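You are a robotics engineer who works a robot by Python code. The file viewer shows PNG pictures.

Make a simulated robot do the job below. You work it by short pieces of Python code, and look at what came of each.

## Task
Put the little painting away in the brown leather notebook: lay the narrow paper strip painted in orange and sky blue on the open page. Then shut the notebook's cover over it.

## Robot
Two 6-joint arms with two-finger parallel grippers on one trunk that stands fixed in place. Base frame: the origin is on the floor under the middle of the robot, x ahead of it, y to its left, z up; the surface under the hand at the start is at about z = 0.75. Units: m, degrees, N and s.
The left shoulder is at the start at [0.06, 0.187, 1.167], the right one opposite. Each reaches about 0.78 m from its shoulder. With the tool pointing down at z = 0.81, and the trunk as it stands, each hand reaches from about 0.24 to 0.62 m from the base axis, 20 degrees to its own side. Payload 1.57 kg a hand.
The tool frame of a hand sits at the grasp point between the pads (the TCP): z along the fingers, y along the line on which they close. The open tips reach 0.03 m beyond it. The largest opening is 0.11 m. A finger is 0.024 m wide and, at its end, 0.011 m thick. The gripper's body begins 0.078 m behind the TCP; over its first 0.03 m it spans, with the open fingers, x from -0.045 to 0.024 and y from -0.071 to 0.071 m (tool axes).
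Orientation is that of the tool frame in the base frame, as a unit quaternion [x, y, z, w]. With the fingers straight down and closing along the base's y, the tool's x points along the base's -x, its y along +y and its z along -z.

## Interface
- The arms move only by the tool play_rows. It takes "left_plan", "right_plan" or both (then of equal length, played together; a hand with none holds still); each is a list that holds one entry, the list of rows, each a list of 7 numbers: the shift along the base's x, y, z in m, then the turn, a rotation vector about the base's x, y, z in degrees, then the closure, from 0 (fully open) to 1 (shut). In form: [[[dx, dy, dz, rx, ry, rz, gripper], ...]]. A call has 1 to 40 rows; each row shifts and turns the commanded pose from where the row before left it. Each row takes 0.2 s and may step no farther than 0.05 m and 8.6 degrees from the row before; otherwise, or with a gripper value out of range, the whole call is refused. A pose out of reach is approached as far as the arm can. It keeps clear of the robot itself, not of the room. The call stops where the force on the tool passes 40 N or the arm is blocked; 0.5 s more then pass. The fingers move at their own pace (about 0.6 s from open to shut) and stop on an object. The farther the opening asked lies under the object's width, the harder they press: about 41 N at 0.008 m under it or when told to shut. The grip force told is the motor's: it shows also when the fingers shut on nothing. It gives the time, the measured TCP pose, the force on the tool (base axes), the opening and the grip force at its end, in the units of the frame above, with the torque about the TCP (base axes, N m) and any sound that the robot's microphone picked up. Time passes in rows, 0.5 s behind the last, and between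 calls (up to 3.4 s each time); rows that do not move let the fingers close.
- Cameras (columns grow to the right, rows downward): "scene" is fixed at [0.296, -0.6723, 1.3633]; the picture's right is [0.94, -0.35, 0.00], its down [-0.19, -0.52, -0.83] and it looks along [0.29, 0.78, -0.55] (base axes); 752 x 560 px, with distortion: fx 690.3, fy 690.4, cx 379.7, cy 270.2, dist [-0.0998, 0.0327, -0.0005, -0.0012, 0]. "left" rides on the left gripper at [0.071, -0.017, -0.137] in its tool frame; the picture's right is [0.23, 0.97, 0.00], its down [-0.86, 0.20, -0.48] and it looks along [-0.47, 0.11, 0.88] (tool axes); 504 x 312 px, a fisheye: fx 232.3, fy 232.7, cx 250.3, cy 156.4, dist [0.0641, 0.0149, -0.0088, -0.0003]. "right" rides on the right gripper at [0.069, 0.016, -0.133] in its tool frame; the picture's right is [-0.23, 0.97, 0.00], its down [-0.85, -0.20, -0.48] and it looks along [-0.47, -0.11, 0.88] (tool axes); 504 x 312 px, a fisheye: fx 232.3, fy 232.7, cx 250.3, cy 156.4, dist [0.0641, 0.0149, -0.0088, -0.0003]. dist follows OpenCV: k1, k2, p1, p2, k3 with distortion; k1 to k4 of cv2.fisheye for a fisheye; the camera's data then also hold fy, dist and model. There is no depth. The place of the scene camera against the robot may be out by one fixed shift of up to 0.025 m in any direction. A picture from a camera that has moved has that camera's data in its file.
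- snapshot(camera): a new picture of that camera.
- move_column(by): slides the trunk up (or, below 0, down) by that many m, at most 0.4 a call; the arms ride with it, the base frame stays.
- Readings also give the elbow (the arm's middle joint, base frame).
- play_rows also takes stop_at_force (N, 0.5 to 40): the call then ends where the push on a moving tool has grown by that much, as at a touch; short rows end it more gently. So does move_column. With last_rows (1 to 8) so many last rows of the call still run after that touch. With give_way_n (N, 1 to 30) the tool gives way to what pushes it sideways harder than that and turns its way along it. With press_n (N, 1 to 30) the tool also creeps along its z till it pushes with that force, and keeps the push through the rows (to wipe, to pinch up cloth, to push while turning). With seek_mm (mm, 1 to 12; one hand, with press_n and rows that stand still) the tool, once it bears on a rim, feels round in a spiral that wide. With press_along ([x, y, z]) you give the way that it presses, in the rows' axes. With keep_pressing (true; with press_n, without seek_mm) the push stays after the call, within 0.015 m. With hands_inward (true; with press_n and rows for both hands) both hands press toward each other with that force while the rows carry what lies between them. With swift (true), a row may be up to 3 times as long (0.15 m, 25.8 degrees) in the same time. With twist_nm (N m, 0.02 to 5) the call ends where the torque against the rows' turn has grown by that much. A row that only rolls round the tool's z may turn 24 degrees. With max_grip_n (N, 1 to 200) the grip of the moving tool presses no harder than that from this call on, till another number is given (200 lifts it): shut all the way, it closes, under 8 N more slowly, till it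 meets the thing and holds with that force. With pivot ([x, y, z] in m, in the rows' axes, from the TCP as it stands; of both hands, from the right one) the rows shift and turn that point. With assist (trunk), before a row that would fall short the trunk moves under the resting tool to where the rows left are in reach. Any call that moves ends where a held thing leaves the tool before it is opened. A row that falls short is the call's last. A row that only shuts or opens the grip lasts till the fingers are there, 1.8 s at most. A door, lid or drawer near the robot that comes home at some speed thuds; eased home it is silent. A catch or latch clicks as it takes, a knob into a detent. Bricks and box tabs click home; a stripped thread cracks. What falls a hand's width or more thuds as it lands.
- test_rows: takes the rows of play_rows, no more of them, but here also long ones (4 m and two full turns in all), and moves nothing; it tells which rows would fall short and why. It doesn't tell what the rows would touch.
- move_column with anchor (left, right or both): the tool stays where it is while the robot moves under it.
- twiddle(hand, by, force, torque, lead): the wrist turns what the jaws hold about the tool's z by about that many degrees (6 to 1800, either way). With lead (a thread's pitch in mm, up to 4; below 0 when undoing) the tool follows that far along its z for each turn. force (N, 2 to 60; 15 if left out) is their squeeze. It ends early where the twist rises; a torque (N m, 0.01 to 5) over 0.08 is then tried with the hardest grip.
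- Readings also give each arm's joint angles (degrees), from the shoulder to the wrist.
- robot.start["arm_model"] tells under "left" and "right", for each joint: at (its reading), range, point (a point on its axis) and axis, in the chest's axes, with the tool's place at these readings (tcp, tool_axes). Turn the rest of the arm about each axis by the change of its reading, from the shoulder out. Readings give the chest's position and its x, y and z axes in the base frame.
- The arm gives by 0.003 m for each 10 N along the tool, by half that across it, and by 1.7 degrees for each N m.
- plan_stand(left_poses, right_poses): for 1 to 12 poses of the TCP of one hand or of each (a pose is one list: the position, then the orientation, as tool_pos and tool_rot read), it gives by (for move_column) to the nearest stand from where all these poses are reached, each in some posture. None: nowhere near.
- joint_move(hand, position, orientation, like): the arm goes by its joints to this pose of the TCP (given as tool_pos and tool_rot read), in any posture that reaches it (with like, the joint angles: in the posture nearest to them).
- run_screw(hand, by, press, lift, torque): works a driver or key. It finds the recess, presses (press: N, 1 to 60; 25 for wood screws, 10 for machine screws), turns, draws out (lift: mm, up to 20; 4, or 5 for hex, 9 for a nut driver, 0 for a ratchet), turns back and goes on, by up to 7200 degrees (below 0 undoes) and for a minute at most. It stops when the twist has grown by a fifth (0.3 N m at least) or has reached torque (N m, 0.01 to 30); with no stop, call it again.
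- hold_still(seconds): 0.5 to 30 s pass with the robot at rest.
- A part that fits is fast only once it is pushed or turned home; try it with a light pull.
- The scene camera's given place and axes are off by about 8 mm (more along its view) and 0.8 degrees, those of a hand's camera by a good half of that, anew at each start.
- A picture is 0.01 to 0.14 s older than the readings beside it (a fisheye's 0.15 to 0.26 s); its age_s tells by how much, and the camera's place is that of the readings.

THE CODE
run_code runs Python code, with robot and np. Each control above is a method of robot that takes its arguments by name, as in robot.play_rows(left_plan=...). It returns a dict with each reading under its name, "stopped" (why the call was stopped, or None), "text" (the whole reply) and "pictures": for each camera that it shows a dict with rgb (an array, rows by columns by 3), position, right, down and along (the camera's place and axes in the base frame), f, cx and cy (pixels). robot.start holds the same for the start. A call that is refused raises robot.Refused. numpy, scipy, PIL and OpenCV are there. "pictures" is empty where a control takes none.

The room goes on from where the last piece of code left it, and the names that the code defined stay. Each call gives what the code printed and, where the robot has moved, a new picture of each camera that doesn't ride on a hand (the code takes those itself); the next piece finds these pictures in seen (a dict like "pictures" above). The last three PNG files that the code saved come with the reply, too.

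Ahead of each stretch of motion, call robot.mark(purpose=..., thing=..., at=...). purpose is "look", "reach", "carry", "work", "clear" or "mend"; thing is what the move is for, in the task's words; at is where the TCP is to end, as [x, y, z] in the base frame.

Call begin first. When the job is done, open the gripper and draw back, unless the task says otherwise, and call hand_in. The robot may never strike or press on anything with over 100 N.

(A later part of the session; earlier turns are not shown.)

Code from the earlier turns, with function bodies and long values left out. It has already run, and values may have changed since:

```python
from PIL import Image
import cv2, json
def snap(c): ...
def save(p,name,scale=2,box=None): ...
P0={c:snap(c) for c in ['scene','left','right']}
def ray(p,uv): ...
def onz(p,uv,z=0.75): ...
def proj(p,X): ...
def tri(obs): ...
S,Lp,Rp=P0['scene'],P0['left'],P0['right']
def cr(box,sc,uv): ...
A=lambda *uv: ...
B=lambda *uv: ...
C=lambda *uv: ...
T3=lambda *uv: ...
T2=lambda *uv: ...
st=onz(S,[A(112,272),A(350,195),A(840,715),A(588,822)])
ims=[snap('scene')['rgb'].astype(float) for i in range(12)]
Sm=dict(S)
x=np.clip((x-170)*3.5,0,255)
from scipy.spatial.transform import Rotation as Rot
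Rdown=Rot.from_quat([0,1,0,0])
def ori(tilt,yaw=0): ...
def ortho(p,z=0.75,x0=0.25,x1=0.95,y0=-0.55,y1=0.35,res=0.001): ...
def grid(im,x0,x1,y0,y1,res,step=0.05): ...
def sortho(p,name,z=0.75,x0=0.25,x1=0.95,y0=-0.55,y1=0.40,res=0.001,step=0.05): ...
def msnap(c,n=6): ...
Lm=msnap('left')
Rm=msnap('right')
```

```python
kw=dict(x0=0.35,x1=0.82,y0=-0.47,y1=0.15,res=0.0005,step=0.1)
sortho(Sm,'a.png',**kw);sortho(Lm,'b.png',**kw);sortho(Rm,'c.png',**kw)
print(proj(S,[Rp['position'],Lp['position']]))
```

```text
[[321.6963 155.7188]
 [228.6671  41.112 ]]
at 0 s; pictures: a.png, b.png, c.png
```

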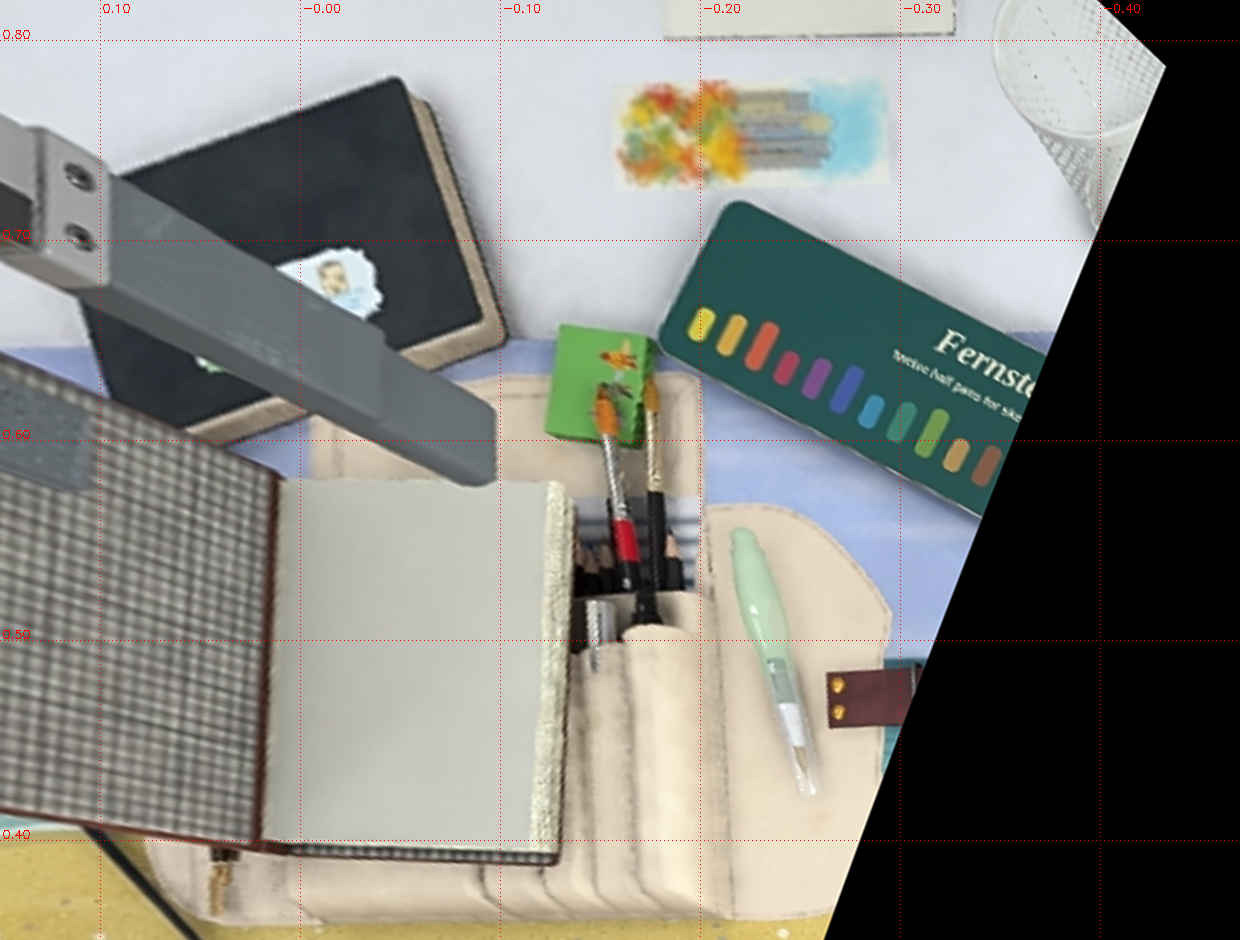

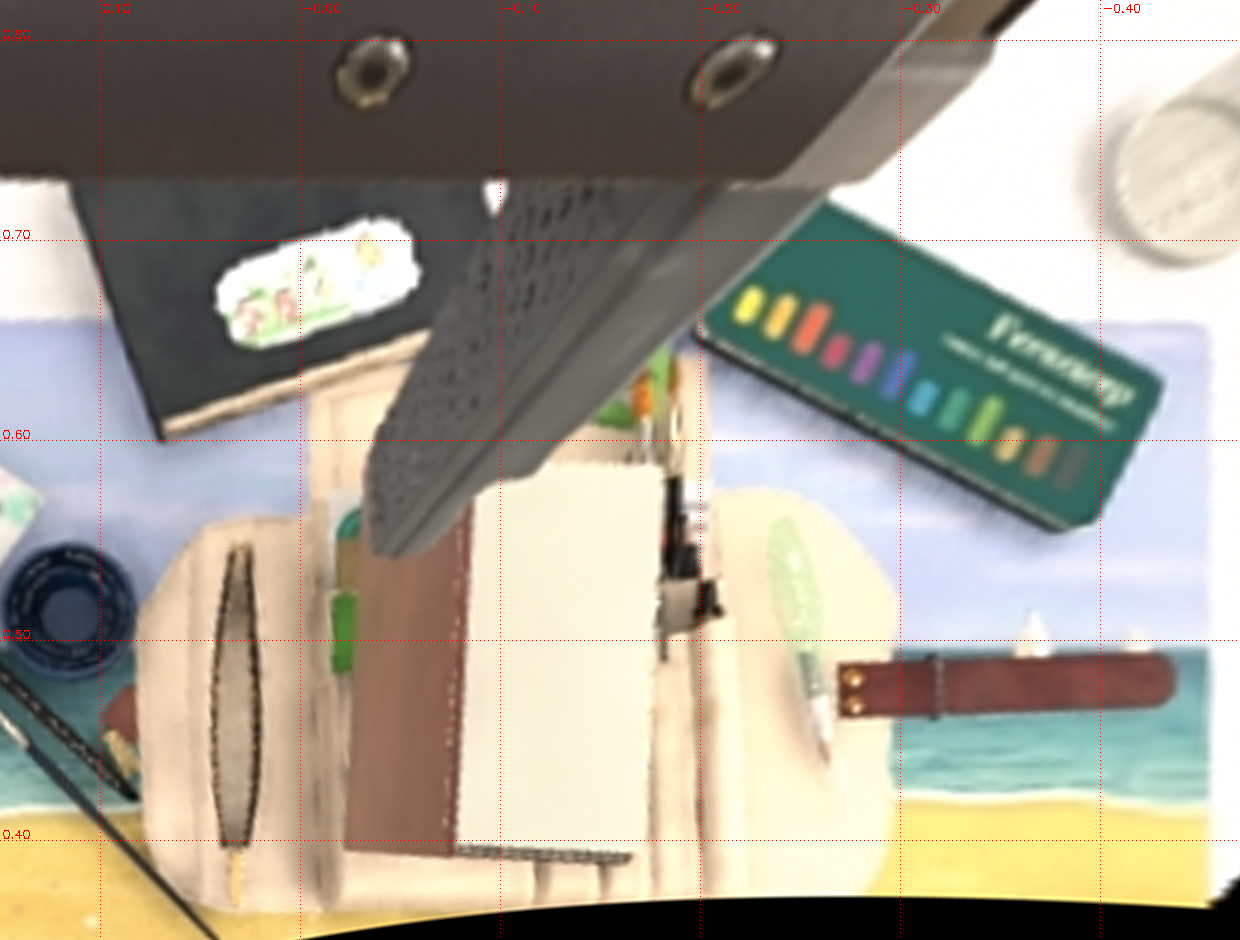

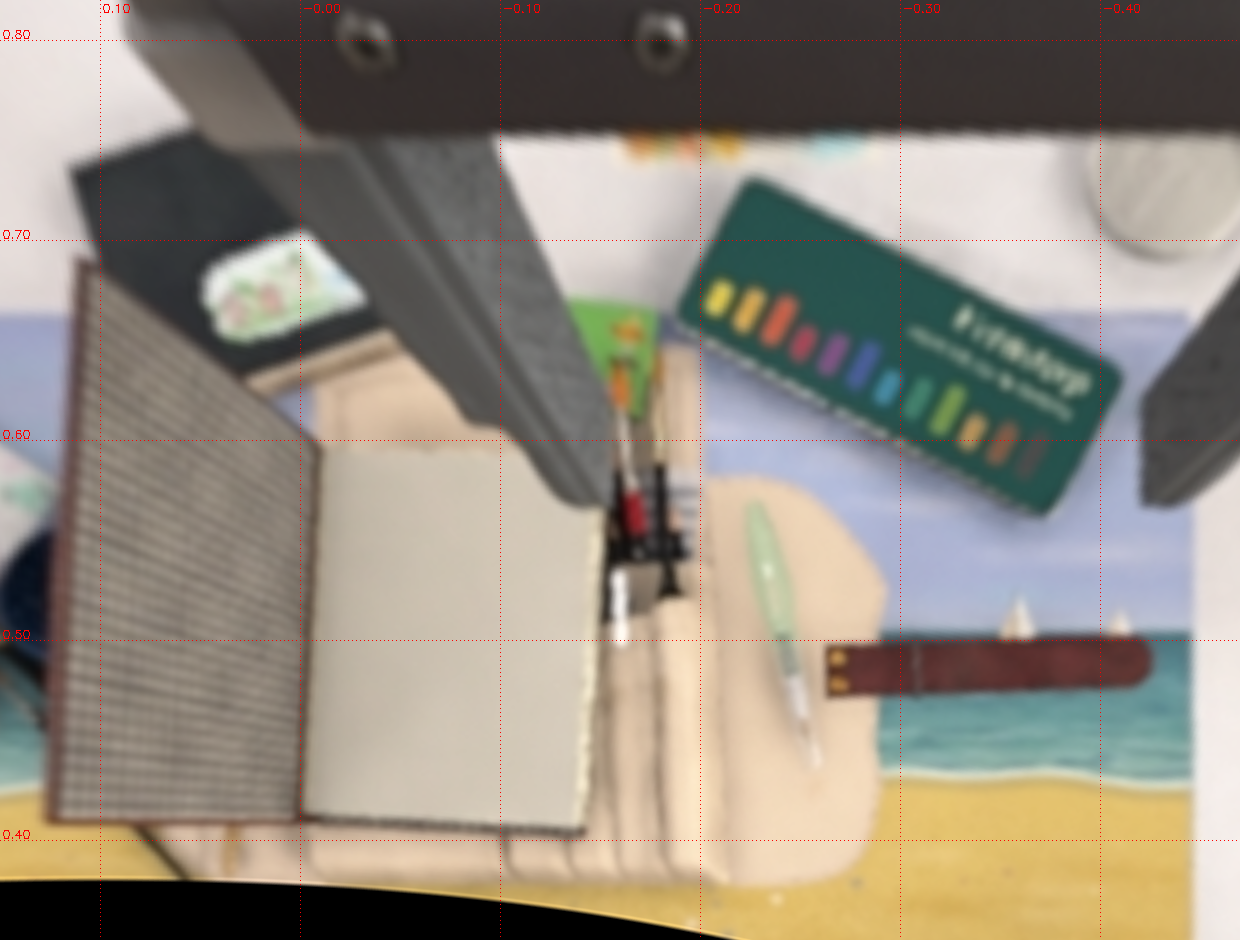

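```python
from scipy.optimize import least_squares
def O1(p,u,v): return proj(p,[[0.95-v*0.001,0.40-u*0.001,0.75]])[0]
def O2(p,u,v): return proj(p,[[0.82-v*0.0005,0.15-u*0.0005,0.75]])[0]
views={'S':(Sm,'scene'),'L':(Lm,'left'),'R':(Rm,'right')}
pts={}
def add(n,f,z=None,**k): pts[n]=dict(z=z,obs={c:f(views[c][0],*uv) for c,uv in k.items()})
add('riv1',O2,S=(838,685),L=(854,678),R=(838,658))
add('riv2',O2,S=(839,712),L=(854,705),R=(839,684))
add('ty',O2,S=(702,324),L=(749,305),R=(720,298))
add('tr',O2,S=(787,368),L=(836,352),R=(803,343))
add('tb',O2,S=(871,411),L=(923,398),R=(887,388))
add('tt',O2,S=(957,455),L=(1010,444),R=(972,434))
add('bush',O2,S=(607,413),L=(643,397),R=(621,390))
add('rollc',O2,z=0.754,S=(706,507),L=(714,492),R=(706,479))
add('hor',O2,z=0.752,S=(886,659),L=(897,648),R=(882,632))
add('matc',O1,z=0.752,S=(62,306),L=(52,289),R=(72,288))
add('math',O1,z=0.752,S=(62,468),L=(53,456),R=(71,446))
add('matn',O1,z=0.752,S=(62,671),L=(54,661))
add('boat',O1,z=0.752,S=(134,481),L=(125,468),R=(141,458))
add('zip',O2,S=(220,880),L=(236,872),R=(232,845))
add('sail',O2,z=0.752,L=(1034,640),R=(1018,622))
add('matr',O2,z=0.752,L=(1211,648),R=(1192,632))
add('matrf',O2,z=0.752,L=(1211,324),R=(1191,312))
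add('pg00',O2,S=(527,848),L=(646,857),R=(577,826))
add('pg10',O2,S=(549,481),L=(664,465))
add('pg01',O2,S=(263,839),R=(305,811))
add('pg11',O2,S=(281,477),R=(322,450))
add('cv0',O1,S=(178,524),L=(475,557),R=(274,541))
add('cv1',O1,S=(191,284),R=(289,258))
add('bk00',O2,S=(558,865),L=(632,865),R=(587,836))
def adj(p,d):
    q=dict(p);R=np.array([p['right'],p['down'],p['along']])
    q['position']=np.array(p['position'])+d[:3]@R
    R2=Rot.from_rotvec(d[3:]).as_matrix()@R
    q['right'],q['down'],q['along']=R2
    return q
# known robot points in the scene picture (finger tip corners)
known=[('S',[0.4791,-0.264-0.066,1.0045],B(1078,766)),('S',[0.4791,-0.264+0.055,1.0045],B(782,327)),('S',[0.4743,0.0899-0.066,1.0013],T2(616,394))]
def bundle():
    names=list(pts);ci={'scene':0,'left':1,'right':2}
    X0=[tri([(views[c][0],uv) for c,uv in pts[n]['obs'].items()])[0] for n in names]
    def res(x):
        D=x[:18].reshape(3,6);X=x[18:].reshape(-1,3);r=[]
        V={k:adj(p,D[ci[c]]) for k,(p,c) in views.items()}
        for n,Xi in zip(names,X):
            for c,uv in pts[n]['obs'].items(): r+=list((proj(V[c],Xi)[0]-uv)/(0.8 if views[c][1]=='scene' else 0.5))
            if pts[n]['z'] is not None: r.append((Xi[2]-pts[n]['z'])/0.003)
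        for c,Xk,uv in known: r+=list((proj(V[c],Xk)[0]-uv)/1.5)
        r+=list(D[0,:3]/0.012)+list(D[0,3:]/0.012)
        for i in (1,2): r+=list(D[i,:3]/0.004)+list(D[i,3:]/0.008)
        return np.array(r)
    s=least_squares(res,np.r_[np.zeros(18),np.ravel(X0)],loss='soft_l1',x_scale=0.01)
    D=s.x[:18].reshape(3,6);X=dict(zip(names,s.x[18:].reshape(-1,3)))
    print('rms',np.sqrt(np.mean(s.fun**2)));print(D)
    return {c:D[i] for c,i in ci.items()},X
D,X=bundle()
for n in X: print(n,X[n])
Sa=adj(Sm,D['scene'])
E=lambda *uv: cr((545,380),10,uv)
st=onz(Sa,[E(110,192),E(457,75),E(1163,828),E(783,980)])
print(st,[np.linalg.norm(st[i]-st[(i+1)%4]) for i in range(4)],st.mean(0))
```

```text
rms 0.4681593366042219
[[-0.0023 -0.004   0.0015 -0.0038 -0.0118 -0.003 ]
 [ 0.0012  0.0024  0.0043 -0.0011 -0.0014  0.0012]
 [-0.0017 -0.0026 -0.0143  0.0004 -0.0044  0.0002]]
riv1 [ 0.4834 -0.2671  0.7562]
riv2 [ 0.4702 -0.2674  0.756 ]
ty [ 0.6592 -0.208   0.7662]
tr [ 0.637  -0.2494  0.766 ]
tb [ 0.6149 -0.2908  0.7663]
tt [ 0.5929 -0.3328  0.7659]
bush [ 0.6163 -0.1588  0.7637]
rollc [ 0.5748 -0.1998  0.7538]
hor [ 0.4974 -0.2896  0.7538]
matc [0.6604 0.3475 0.7517]
math [0.4962 0.3463 0.7524]
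matn [0.2931 0.3448 0.7531]
boat [0.484  0.2754 0.7516]
zip [0.3883 0.0357 0.7622]
sail [ 0.5028 -0.3593  0.752 ]
matr [ 0.4985 -0.4484  0.7509]
matrf [ 0.6603 -0.4471  0.7518]
pg00 [ 0.3976 -0.1444  0.7922]
pg10 [ 0.5718 -0.1532  0.7897]
pg01 [ 0.4046 -0.0161  0.7886]
pg11 [ 0.5763 -0.0217  0.7851]
cv0 [ 0.4003 -0.0122  0.9179]
cv1 [ 0.5786 -0.0197  0.9162]
bk00 [ 0.3925 -0.1459  0.7781]
[[ 0.7369 -0.1526  0.75  ]
 [ 0.7917 -0.1509  0.75  ]
 [ 0.794  -0.2897  0.75  ]
 [ 0.7383 -0.2911  0.75  ]] [np.float64(0.054862884531294225), np.float64(0.138904945339452), np.float64(0.05573017888215142), np.float64(0.13848734441808092)] [ 0.7652 -0.2211  0.75  ]
at 0 s; pictures: none, as the robot has not moved
```

```python
def tcp_for(contact,R):
    return np.array(contact)-R.apply([0.012,0,0.03])
def pose(c,R): return list(tcp_for(c,R))+list(R.as_quat())
for t in [42,44,45,46,47,48,50,52]:
    R=ori(t)
    r=robot.plan_stand(right_poses=[pose([0.763,-0.221,0.75],R),pose([0.755,-0.221,0.80],R)])
    r2=robot.plan_stand(right_poses=[pose([0.763,-0.221,0.75],R),pose([0.487,-0.085,0.79],ori(t,88)),pose([0.487,-0.085,0.88],ori(t,88))])
    print(t,r['text'][:200],r2['text'][:200])
AM=robot.start['arm_model']
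def fk(hand,q,chest):
    m=AM[hand];T=np.eye(4);P=[]
    for i in range(7):
        P.append((T@np.r_[m['point'][i],1])[:3]+chest)
        a=np.array(m['axis'][i]);
        if not a.any(): continue
        Rm_=Rot.from_rotvec(a/np.linalg.norm(a)*np.radians(q[i]-m['at'][i])).as_matrix();p=np.array(m['point'][i])
        Ti=np.eye(4);Ti[:3,:3]=Rm_;Ti[:3,3]=p-Rm_@p;T=T@Ti
    return (T@np.r_[m['tcp'],1])[:3]+chest,Rot.from_matrix(T[:3,:3]@np.array(m['tool_axes']).T),P
def ik(hand,p,R,chest,q0=None):
    m=AM[hand];idx=[0,1,3,4,5,6]
    q0=np.array(m['at'] if q0 is None else q0,float)
    def f(x):
        q=q0.copy();q[idx]=x;pp,RR,_=fk(hand,q,chest)
        return np.r_[(pp-p)*1000,(RR*R.inv()).as_rotvec()*300]
    rg=np.array(m['range'])[idx]
    s=least_squares(f,np.clip(q0[idx],rg[:,0]+.01,rg[:,1]-.01),bounds=(rg[:,0],rg[:,1]))
    q=q0.copy();q[idx]=s.x
    return q.round(1),round(float(np.linalg.norm(s.fun)),2)
for by in [-0.15,-0.18,-0.2,-0.22]:
    ch=np.array([0.0017,-0.0006,1.1668+by])
    print(by,'left hold',ik('left',np.array([0.4743,0.0899,1.0313]),Rdown,ch))
    for t in [42,45,48]:
        print('  ',t,ik('right',tcp_for([0.763,-0.221,0.75],ori(t)),ori(t),ch),ik('right',tcp_for([0.487,-0.085,0.79],ori(t,88)),ori(t,88),ch))
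```

```text
42 by: None by: None
44 by: None by: None
45 by: None by: None
46 by: None by: None
47 by: -0.2 by: -0.2
48 by: -0.2 by: -0.2
50 by: -0.2 by: -0.2
52 by: -0.2 by: -0.2
-0.15 left hold (array([-13.2,  30.6,   0. ,  60.7,  -0. ,  88.8,  13.2]), 0.0)
   42 (array([ 3.6, 80.5,  0. , 33.5,  5.9, 24.3, -8.1]), 0.0) (array([   9.6,   50.5,    0. ,   90. ,   50.8,   58.9, -132.5]), 0.0)
   45 (array([  3.7,  77.1,   0. ,  43.2,  10.2,  15.1, -12.4]), 0.0) (array([  11. ,   52.1,    0. ,   89.3,   52.9,   61.1, -135.2]), 0.0)
   48 (array([  3.8,  75.2,   0. ,  50. ,  22. ,   7.6, -24.3]), 0.0) (array([  12.4,   53.8,    0. ,   88.5,   54.8,   63.5, -137.6]), 0.0)
-0.18 left hold (array([-13.2,  32.2,   0. ,  51. ,  -0. ,  96.8,  13.2]), 0.0)
   42 (array([ 3.6, 76. ,  0. , 36.2,  5.6, 26.1, -7.7]), 0.0) (array([   9.6,   46.5,    0. ,   90.1,   49. ,   61.5, -129. ]), 0.0)
   45 (array([  3.7,  72.7,   0. ,  45.6,   9. ,  17. , -11.2]), 0.0) (array([  11. ,   48. ,    0. ,   89.6,   51.3,   63.5, -131.8]), 0.0)
   48 (array([  3.8,  70.8,   0. ,  52.4,  17.4,   9.5, -19.6]), 0.0) (array([  12.4,   49.6,    0. ,   89. ,   53.4,   65.7, -134.3]), 0.0)
-0.2 left hold (array([-13.2,  34.5,   0. ,  42.3,  -0. , 103.3,  13.2]), 0.0)
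   42 (array([ 3.6, 73.5,  0. , 36.9,  5.2, 27.8, -7.3]), 0.0) (array([   9.6,   44. ,    0. ,   89.7,   47.9,   63.4, -126.6]), 0.0)
   45 (array([  3.7,  70.1,   0. ,  46.4,   8.2,  18.8, -10.4]), 0.0) (array([  11. ,   45.4,    0. ,   89.4,   50.3,   65.3, -129.4]), 0.0)
   48 (array([  3.8,  68.1,   0. ,  53.3,  14.7,  11.2, -16.9]), 0.0) (array([  12.4,   47. ,    0. ,   88.9,   52.4,   67.3, -131.9]), 0.0)
-0.22 left hold (array([-13.2,  39.2,   0. ,  28.5,  -0. , 112.4,  13.2]), 0.0)
   42 (array([ 3.6, 71.4,  0. , 36.8,  4.9, 30.1, -6.9]), 0.0) (array([   9.6,   41.7,    0. ,   89. ,   46.8,   65.4, -124.1]), 0.0)
   45 (array([ 3.7, 67.9,  0. , 46.6,  7.4, 20.9, -9.5]), 0.0) (array([  11. ,   43. ,    0. ,   88.8,   49.3,   67.2, -126.9]), 0.0)
   48 (array([  3.8,  65.7,   0. ,  53.6,  12.5,  13.2, -14.7]), 0.0) (array([  12.4,   44.5,    0. ,   88.5,   51.5,   69.1, -129.5]), 0.0)
at 0 s; pictures: scene
```

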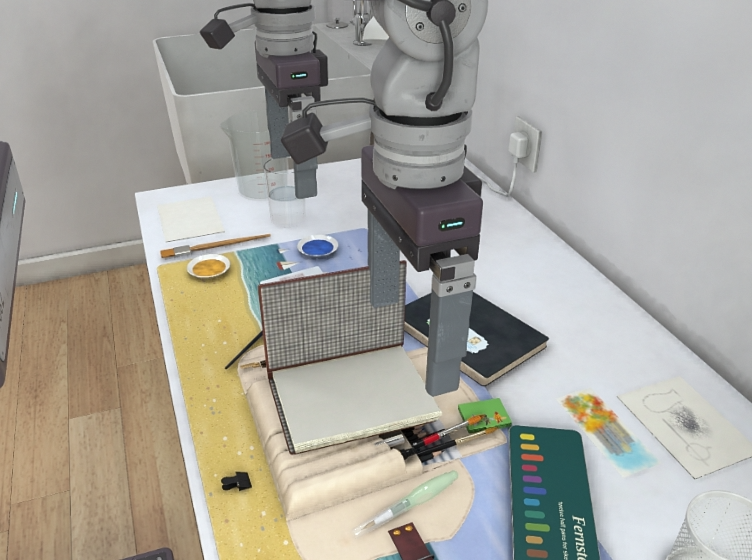

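```python
ch0=np.array([0.0017,-0.0006,1.1668])
p0=np.array(robot.start['right_tool_pos'])
for dx in [0.07,0.08,0.09,0.1,0.11,0.12]:
    r=robot.test_rows(right_plan=[[[dx,0,0,0,0,0,0]]])
    print(dx,ik('right',p0+[dx,0,0],Rdown,ch0),r['text'][:400])
for t in [50,55,60,65]:
    p=tcp_for([0.763,-0.221,0.75],ori(t))
    r=robot.test_rows(right_plan=[[list(p-p0)+[0,-t,0,0]]])
    print(t,ik('right',p,ori(t),ch0),r['text'][:400])
for t in [38,40,42,45]:
    p=tcp_for([0.763,-0.221,0.93],ori(t))
    r=robot.test_rows(right_plan=[[list(p-p0)+[0,-t,0,0]]])
    print(t,ik('right',p,ori(t),ch0),r['text'][:400])
```

```text
0.07 (array([ 8.9, 51.9,  0. , 55. ,  0. , 73.3, -8.9]), 0.0) every row is in reach
0.08 (array([ 8.7, 55.1,  0. , 48.6,  0. , 76.4, -8.7]), 0.0) every row is in reach
0.09 (array([ 8.5, 59. ,  0. , 40.8,  0. , 80.4, -8.6]), 0.0) every row is in reach
0.1 (array([ 8.4, 64.5,  0. , 29.4,  0. , 86.2, -8.4]), 0.0) every row is in reach
0.11 (array([ 8.2, 71.8,  0. , 14.2,  0. , 93.7, -8.2]), 3.9) right hand would fall short: row 1 (row 1: the arm is stretched; short by 0.006 m and 0.0 degrees; the last pose is in reach with the trunk moved by 0.05 m; with assist the robot looks for a place from which the rows are in reach)
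0.12 (array([ 8.1, 71.9,  0. , 14.2,  0. , 92.6, -8.1]), 11.49) right hand would fall short: row 1 (row 1: the arm is stretched; short by 0.015 m and 0.0 degrees; no clear posture reaches the last pose from here; it does with the tool turned by [0.0, -15.0, 0.0] degrees about the base axes; with assist the robot looks for a place from which the rows are in reach)
50 (array([  3.8, 108.5,   0. ,  14.2,  22. ,   7.5, -24.2]), 12.75) right hand would fall short: row 1 (row 1: the arm is stretched; short by 0.017 m and 2.0 degrees; the last pose is in reach with the trunk moved by -0.05 m; with assist the robot looks for a place from which the rows are in reach)
55 (array([  3.9, 110.7,   0. ,  14.2, -91. ,  -3.2,  88.8]), 7.26) right hand would fall short: row 1 (row 1: the arm is stretched; short by 0.009 m and 1.0 degrees; the last pose is in reach with the trunk moved by -0.15 m; with assist the robot looks for a place from which the rows are in reach)
60 (array([  4. , 113.1,   0. ,  14.2, -25.7,  -8. ,  23.5]), 4.61) right hand would fall short: row 1 (row 1: the arm can't take that pose from this posture; short by 0.159 m and 25.0 degrees; the last pose is in reach with the trunk moved by -0.1 m; with assist the robot looks for a place from which the rows are in reach)
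65 (array([  4.1, 115.6,   0. ,  14.2, -14.4, -15. ,  12.2]), 4.99) right hand would fall short: row 1 (row 1: the arm can't take that pose from this posture; short by 0.183 m and 31.0 degrees; the last pose is in reach with the trunk moved by -0.1 m; with assist the robot looks for a place from which the rows are in reach)
38 (array([ 3.5, 85.1,  0. , 14.2,  3.2, 42.5, -5.1]), 4.03) right hand would fall short: row 1 (row 1: the arm is stretched; short by 0.004 m and 0.0 degrees; no clear posture reaches the last pose from here; it does with the tool turned by [0.0, -15.0, 0.0] degrees about the base axes; with assist the robot looks for a place from which the rows are in reach)
40 (array([ 3.6, 80.2,  0. , 25.7,  4.1, 34.3, -6.1]), 0.0) every row is in reach
42 (array([ 3.6, 76. ,  0. , 36.2,  5.6, 26.1, -7.7]), 0.0) every row is in reach
45 (array([  3.7,  72.7,   0. ,  45.6,   9. ,  17. , -11.2]), 0.0) every row is in reach
at 0 s; pictures: scene
```

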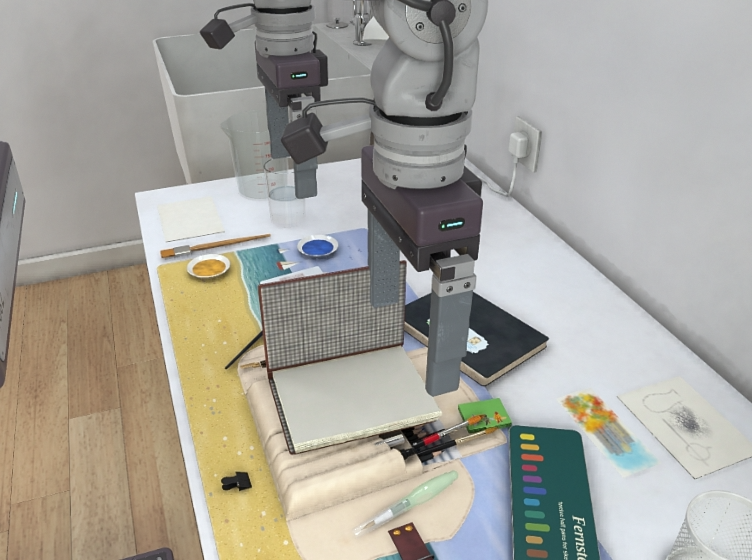

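```python
last=robot.start
def cur(h): return np.array(last[h+'_tool_pos']),Rot.from_quat(last[h+'_tool_rot'])
def g_of(w): return float(np.clip(1-w/0.11,0,1))
def ease(n):
    t=np.linspace(0,1,n+1); return t*t*(3-2*t)
def rows_from(poses):
    rows=[]
    for (pa,Ra,_),(pb,Rb,g) in zip(poses[:-1],poses[1:]):
        rows.append([float(v) for v in list(pb-pa)+list((Rb*Ra.inv()).as_rotvec(degrees=True))+[g]])
    return rows
def line(pa,Ra,pb,Rb,n,ga,gb,lin=False):
    rv=(Rb*Ra.inv()).as_rotvec()
    return [(pa+(np.array(pb)-pa)*s,Rot.from_rotvec(rv*s)*Ra,ga+(gb-ga)*s) for s in (np.linspace(0,1,n+1) if lin else ease(n))]
def show(r,h='right'):
    global last
    last=r
    p,R=cur(h)
    print('t',r['time'],'stop',r['stopped'],'tcp',p,'corner',p+R.apply([0.012,0,0.03]),'q',r[h+'_tool_rot'],'F',r[h+'_wrist_force'],'T',r[h+'_torque'],'w',r[h+'_gripper_width'],'gf',r[h+'_finger_force'],'j',r[h+'_joint angles'])
    for l in r['text'].split('\n'):
        if not l.startswith(('left_','right_','time','chest','trunk')) or 'mean' in l: print('   ',l)
Rg=ori(42,0.5)
pre=tcp_for([0.75,-0.221,0.975],Rg)
rr=rows_from(line(*cur('right'),pre,Rg,12,0,g_of(0.06)))
pl,Rl=cur('left')
lr=rows_from(line(pl,Rl,pl+[0,0.09,0.05],Rl,12,0,0))
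t=robot.test_rows(left_plan=[lr],right_plan=[rr]);print(t['text'])
assert 'short' not in t['text']
robot.mark(purpose='reach',thing='narrow paper strip painted in orange and sky blue',at=[float(v) for v in tcp_for([0.763,-0.221,0.75],Rg)])
show(robot.play_rows(left_plan=[lr],right_plan=[rr]))
show(robot.move_column(by=-0.17))
print(last['text'])
R1=msnap('right');S1=msnap('scene');L1=msnap('left')
save(R1,'a.png',3)
sortho(R1,'b.png',x0=0.62,x1=0.92,y0=-0.40,y1=-0.05,res=0.0003,step=0.05)
save(S1,'c.png',5,(480,300,752,520))
```

```text
every row is in reach
t 3.5 stop None tcp [ 0.7381 -0.2216  1.0063] corner [ 0.7492 -0.2215  0.9759] q [-0.003, 0.934, 0.001, 0.357] F [-0.2, -0.1, -0.3] T [0.04, -0.02, -0.01] w 0.061 gf 0.1 j [4.0, 64.4, 0.0, 49.7, 7.1, 24.3, -9.7]
    left joints allow a turn about the tool's z of: [170.0, -170.0]
    right joints allow a turn about the tool's z of: [180.0, -160.0]
t 6.3 stop None tcp [ 0.7383 -0.2215  0.8364] corner [ 0.7494 -0.2214  0.806 ] q [-0.003, 0.934, 0.001, 0.357] F [0.2, 0.0, 0.5] T [-0.01, 0.02, 0.0] w 0.061 gf 0.0 j [3.9, 64.6, 0.0, 49.3, 6.9, 24.5, -9.6]
time: 6.3
left_tool_pos: [0.4717, 0.1803, 0.9108]
left_tool_rot: [-0.001, 1.0, 0.0, -0.001]
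left_wrist_force: [0.0, 0.1, -0.2]
left_torque: [-0.01, -0.04, 0.02]
left_gripper_width: 0.1099
left_finger_force: 0.0
left_joint angles: [-0.9, 29.1, 0.0, 85.6, 0.0, 65.3, 0.9]
left_elbow: [0.2292, 0.1851, 1.2303]
right_tool_pos: [0.7383, -0.2215, 0.8364]
right_tool_rot: [-0.003, 0.934, 0.001, 0.357]
right_wrist_force: [0.2, 0.0, 0.5]
right_torque: [-0.01, 0.02, 0.0]
right_gripper_width: 0.061
right_finger_force: 0.0
right_joint angles: [3.9, 64.6, 0.0, 49.3, 6.9, 24.5, -9.6]
right_elbow: [0.3324, -0.2074, 1.0914]
trunk travel left (down, up): [-0.525, 0.465]
chest position: [0.0011, -0.0002, 0.9961]
chest axes: [[1.0, 0.0, -0.0021], [0.0, 1.0, 0.0001], [0.0021, -0.0001, 1.0]]
at 6 s; pictures: scene, a.png, b.png, c.png
```

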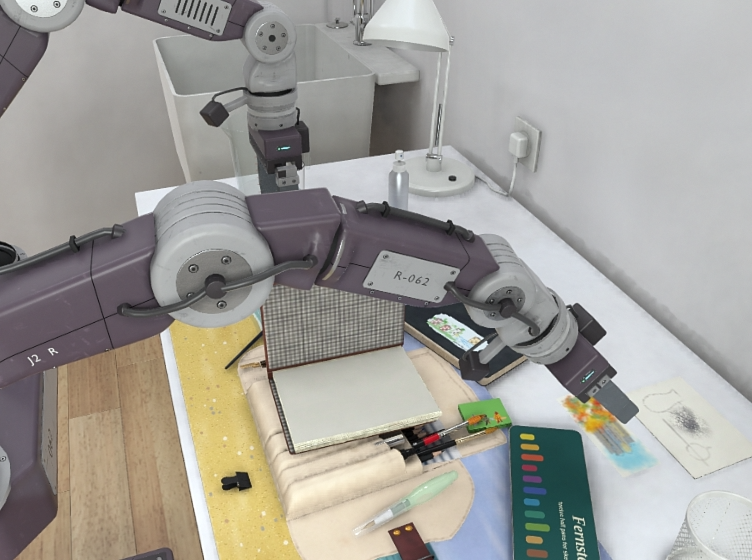

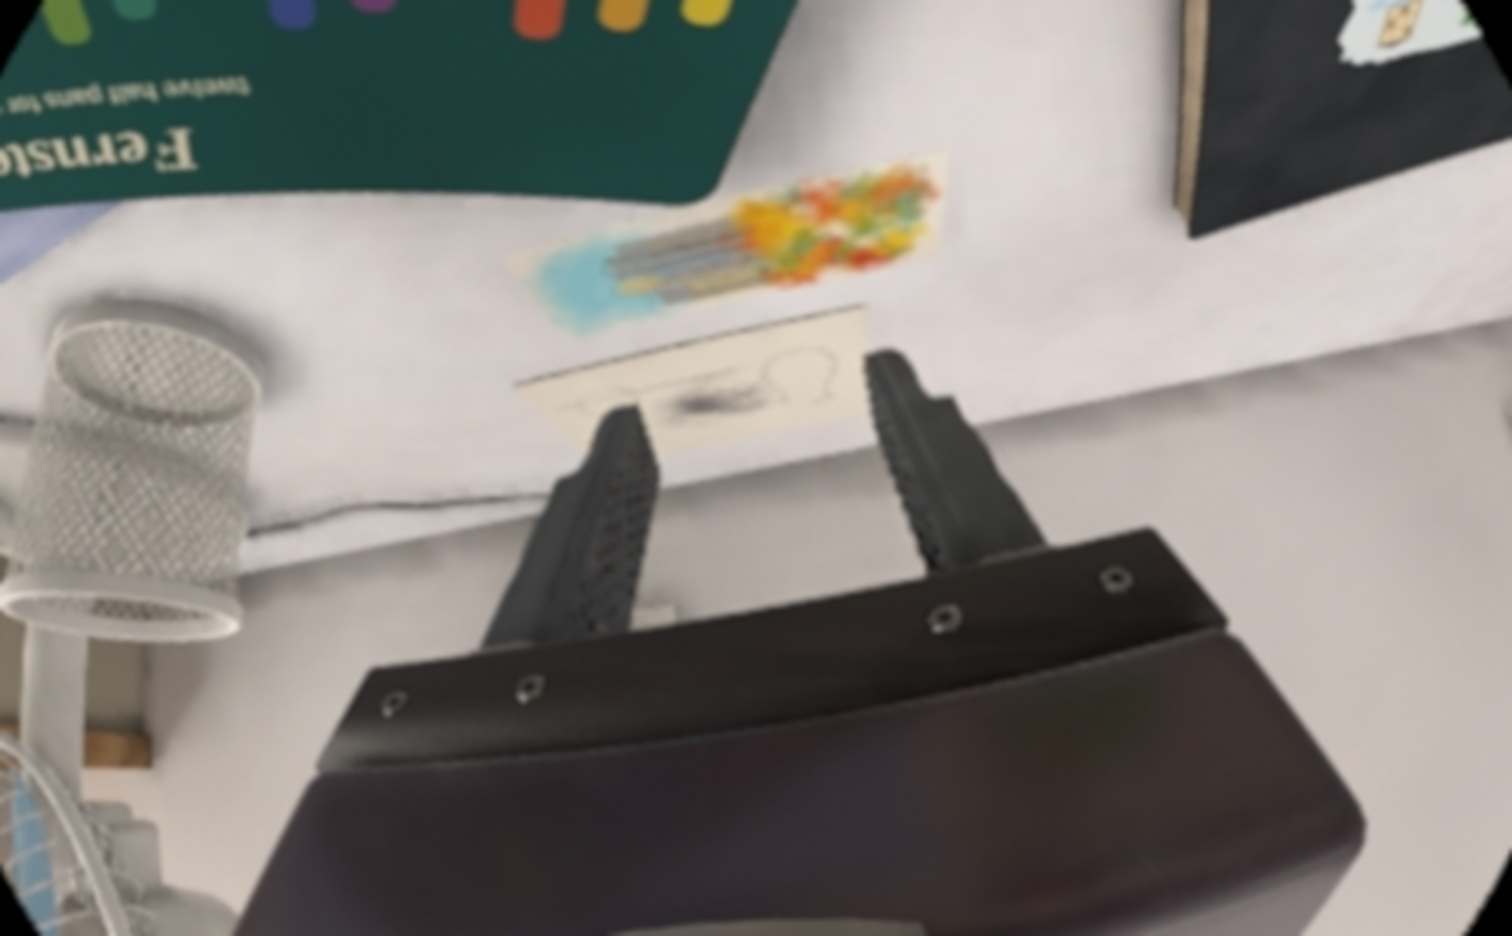

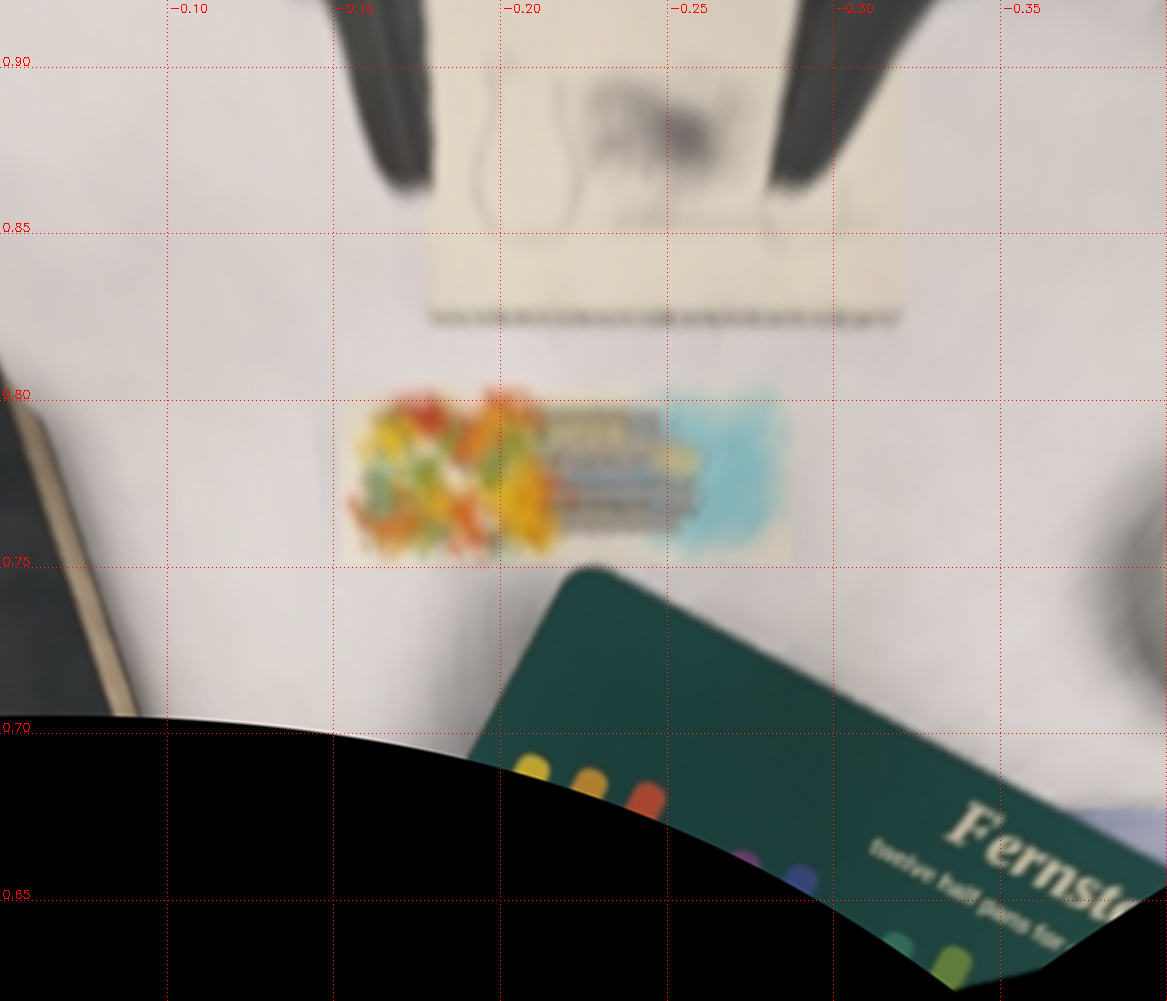

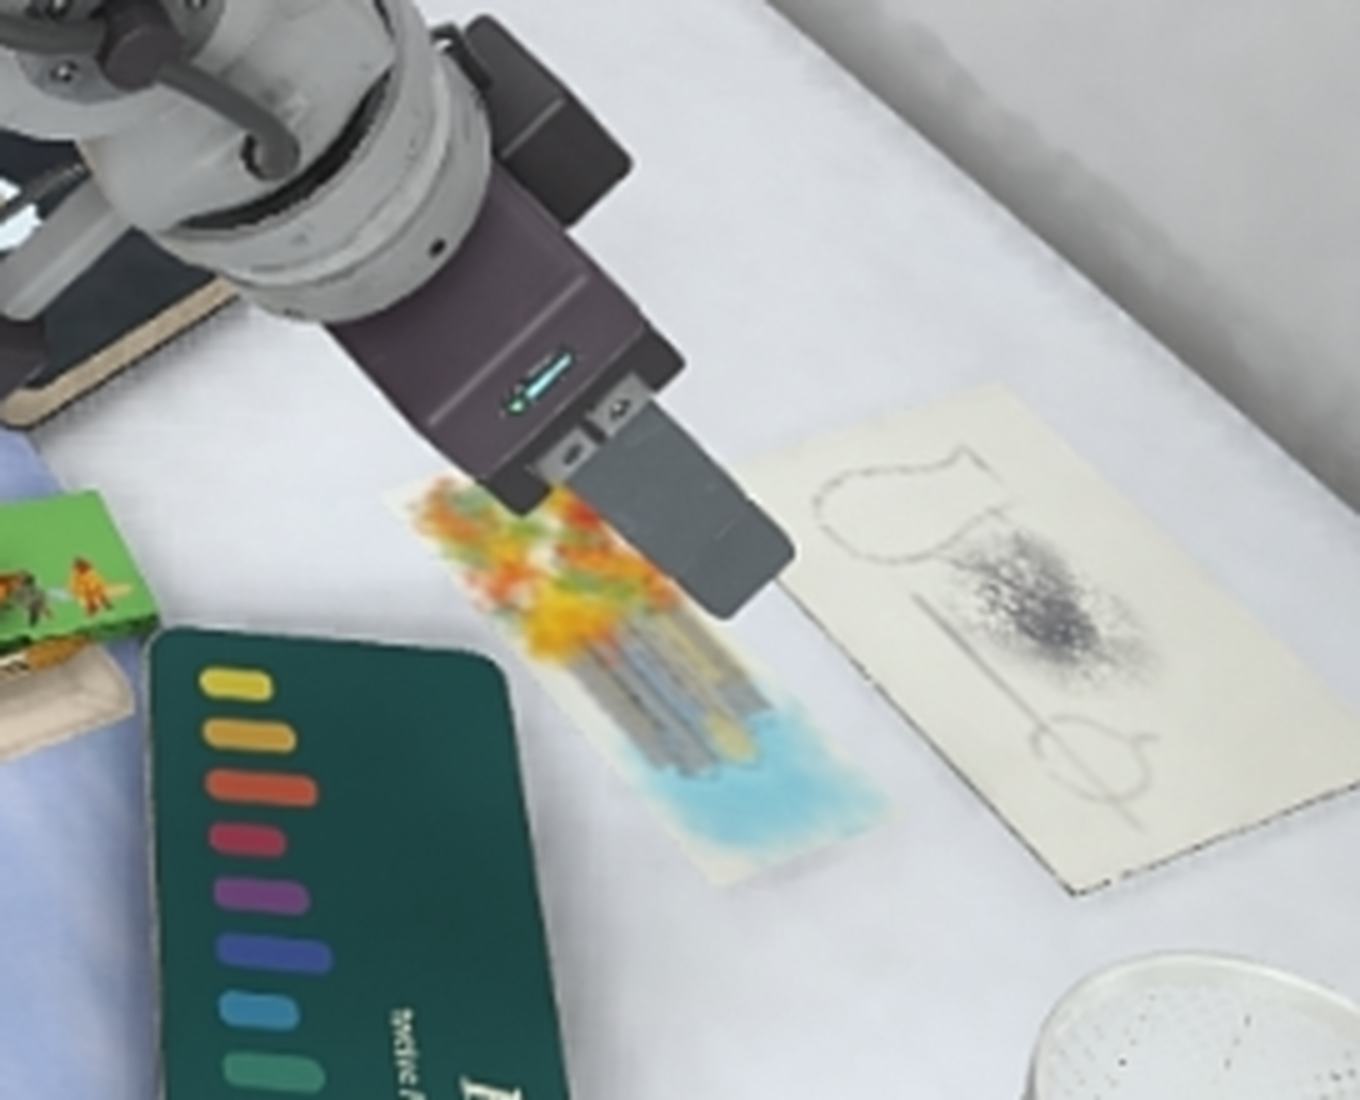

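```python
views['R1']=(R1,'right')
def O3(p,u,v): return proj(p,[[0.92-v*0.0003,-0.05-u*0.0003,0.75]])[0]
G=lambda *uv: cr((480,300),5,uv)
pts['sk0']=dict(z=0.7505,obs={'S':A(540,255),'R1':O3(R1,428,318)})
pts['sk1']=dict(z=0.7505,obs={'S':A(1083,833),'R1':O3(R1,903,319)})
pts['red']=dict(z=0.7505,obs={'S':O2(Sm,663,97),'R1':O3(R1,430,416)})
pts['ylw']=dict(z=0.7505,obs={'S':O2(Sm,816,123),'R1':O3(R1,675,460)})
pts['st0']=dict(z=0.7505,obs={'S':E(110,192),'R1':T3(948,154)})
pts['st3']=dict(z=0.7505,obs={'S':E(783,980),'R1':T3(503,258)})
pts['tinc']=dict(z=None,obs={'S':O2(Sm,738,200),'R1':O3(R1,592,566),'R':O2(Rm,753,177)})
pr,Rr=cur('right')
known+=[('S',pr+Rr.apply([0,-0.0415,0.03]),G(762,589)),('R1',pr+Rr.apply([0.012,-0.0305,0.03]),T3(637,404)),('R1',pr+Rr.apply([0.012,0.0305,0.03]),T3(865,352))]
print(proj(R1,[k[1] for k in known[-2:]])*3+1)
D,X=bundle()
for n in X: print(n,X[n])
Sa=adj(Sm,D['scene'])
st=onz(Sa,[E(110,192),E(457,75),E(1163,828),E(783,980)],X['red'][2])
print(st,st.mean(0))
save(L1,'a.png',3)
```

```text
[[621.1491 392.8491]
 [860.9434 339.889 ]]
rms 0.4722948889782387
[[-0.0034 -0.0038 -0.0002 -0.0044 -0.0141  0.0004]
 [ 0.0006  0.0026  0.0036  0.0011 -0.0003  0.0019]
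 [-0.0028 -0.0017 -0.0151  0.0026 -0.0042  0.0006]]
riv1 [ 0.4845 -0.2685  0.7571]
riv2 [ 0.4712 -0.2689  0.7568]
ty [ 0.6604 -0.2093  0.7675]
tr [ 0.6381 -0.2508  0.7674]
tb [ 0.6161 -0.2922  0.7676]
tt [ 0.594  -0.3342  0.7672]
bush [ 0.6175 -0.1601  0.7648]
rollc [ 0.576  -0.2011  0.7547]
hor [ 0.4985 -0.2911  0.7547]
matc [0.6618 0.3472 0.7521]
math [0.4973 0.3457 0.7525]
matn [0.2939 0.3441 0.7527]
boat [0.4851 0.2748 0.7517]
zip [0.3892 0.0347 0.7624]
sail [ 0.504  -0.3611  0.7524]
matr [ 0.4998 -0.4505  0.7513]
matrf [ 0.6621 -0.4492  0.7525]
pg00 [ 0.3984 -0.1457  0.7926]
pg10 [ 0.5729 -0.1544  0.7908]
pg01 [ 0.4055 -0.0171  0.7887]
pg11 [ 0.5773 -0.023   0.7863]
cv0 [ 0.4009 -0.0132  0.9183]
cv1 [ 0.579  -0.0212  0.9177]
bk00 [ 0.3934 -0.1472  0.7785]
sk0 [ 0.8171 -0.1775  0.7497]
sk1 [ 0.8171 -0.3244  0.7498]
red [ 0.7852 -0.1783  0.7507]
ylw [ 0.7727 -0.254   0.7499]
st0 [ 0.7403 -0.1513  0.7504]
st3 [ 0.7425 -0.29    0.7486]
tinc [ 0.7224 -0.226   0.7658]
[[ 0.7389 -0.153   0.7507]
 [ 0.794  -0.1511  0.7507]
 [ 0.7965 -0.2903  0.7507]
 [ 0.7404 -0.2918  0.7507]] [ 0.7675 -0.2215  0.7507]
at 6 s; pictures: a.png
```

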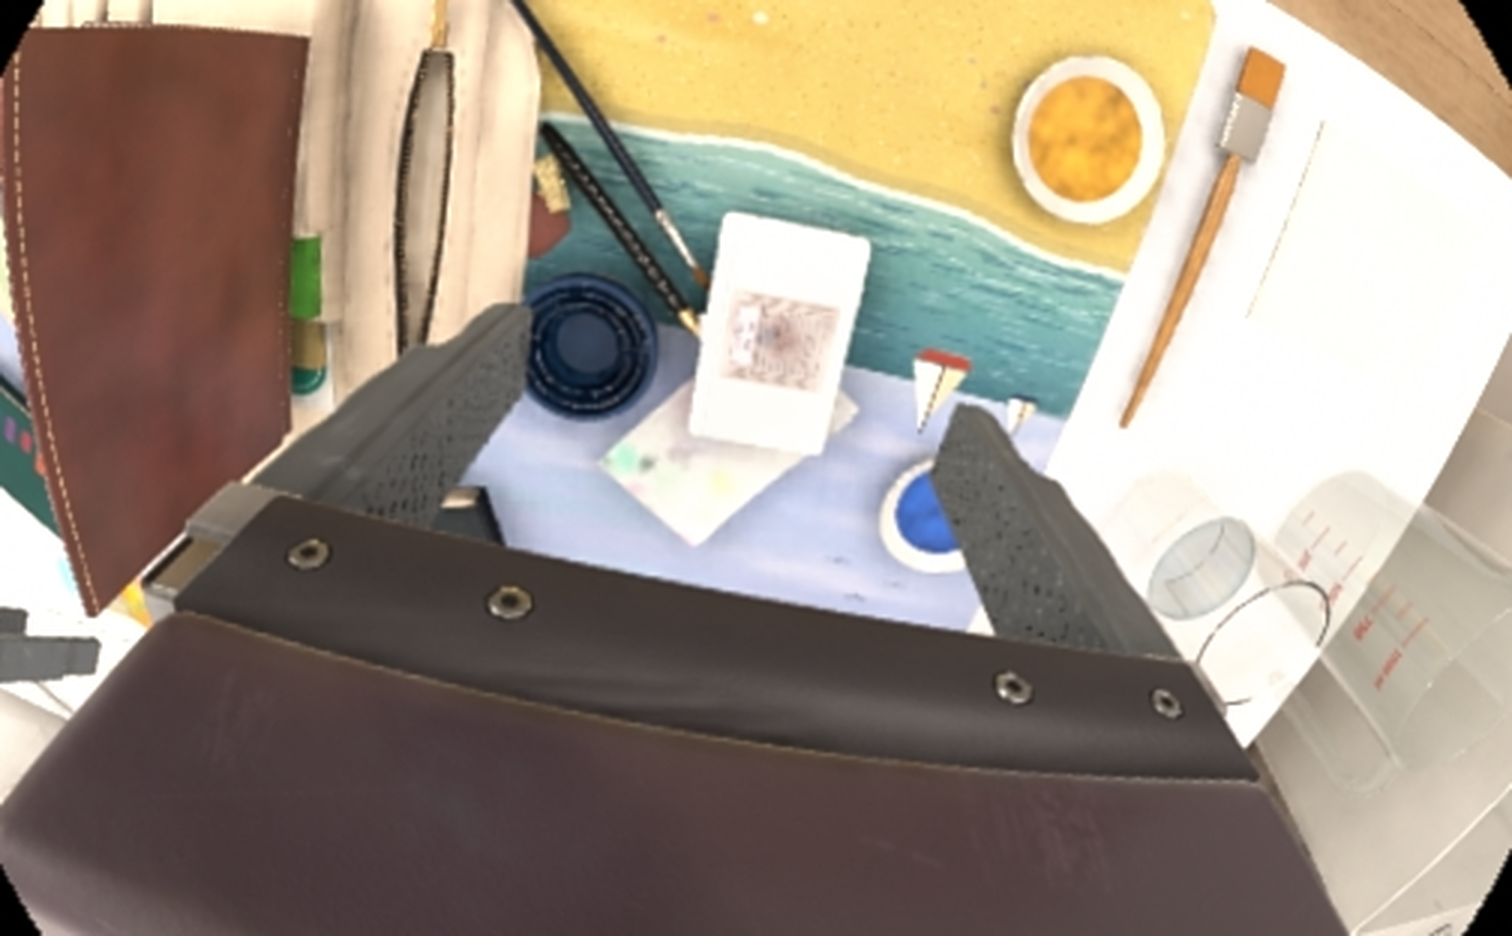

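```python
g60=g_of(0.06)
tgt=tcp_for([0.765,-0.2213,0.758],Rg)
rr=rows_from(line(*cur('right'),tgt,Rg,6,g60,g60))
dn=[[0,0,-0.001,0,0,0,g60]]*15
t=robot.test_rows(right_plan=[rr+dn]);print(t['text']);assert 'short' not in t['text']
robot.mark(purpose='reach',thing='narrow paper strip painted in orange and sky blue',at=[float(v) for v in tcp_for([0.765,-0.2213,0.75],Rg)])
show(robot.play_rows(right_plan=[rr]))
show(robot.play_rows(right_plan=[dn],stop_at_force=3))
R2=msnap('right');S2=msnap('scene')
save(R2,'a.png',6,(140,70,370,220))
save(S2,'c.png',6,(520,340,720,500))
```

```text
every row is in reach
t 7.8 stop None tcp [ 0.7548 -0.2203  0.7887] corner [ 0.7658 -0.2202  0.7583] q [-0.003, 0.934, 0.001, 0.356] F [0.5, 0.2, 0.0] T [0.0, -0.02, -0.04] w 0.061 gf 0.0 j [3.8, 76.5, 0.0, 34.7, 6.1, 27.1, -8.6]
    right joints allow a turn about the tool's z of: [180.0, -160.0]
t 10.1 stop stopped in row 9 (right hand): the force on the tool changed by as much as was asked; the commanded pose now lies on the row's line, as far along as the tool got tcp [ 0.7541 -0.2219  0.7816] corner [ 0.7654 -0.2218  0.7513] q [-0.004, 0.933, 0.001, 0.36] F [0.3, 0.1, 0.4] T [0.03, 0.01, 0.01] w 0.061 gf 0.1 j [3.8, 76.7, 0.0, 36.2, 6.6, 25.0, -9.2]
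    right joints allow a turn about the tool's z of: [180.0, -160.0]
    stopped in row 9 (right hand): the force on the tool changed by as much as was asked; the commanded pose now lies on the row's line, as far along as the tool got
at 10 s; pictures: scene, a.png, c.png
```

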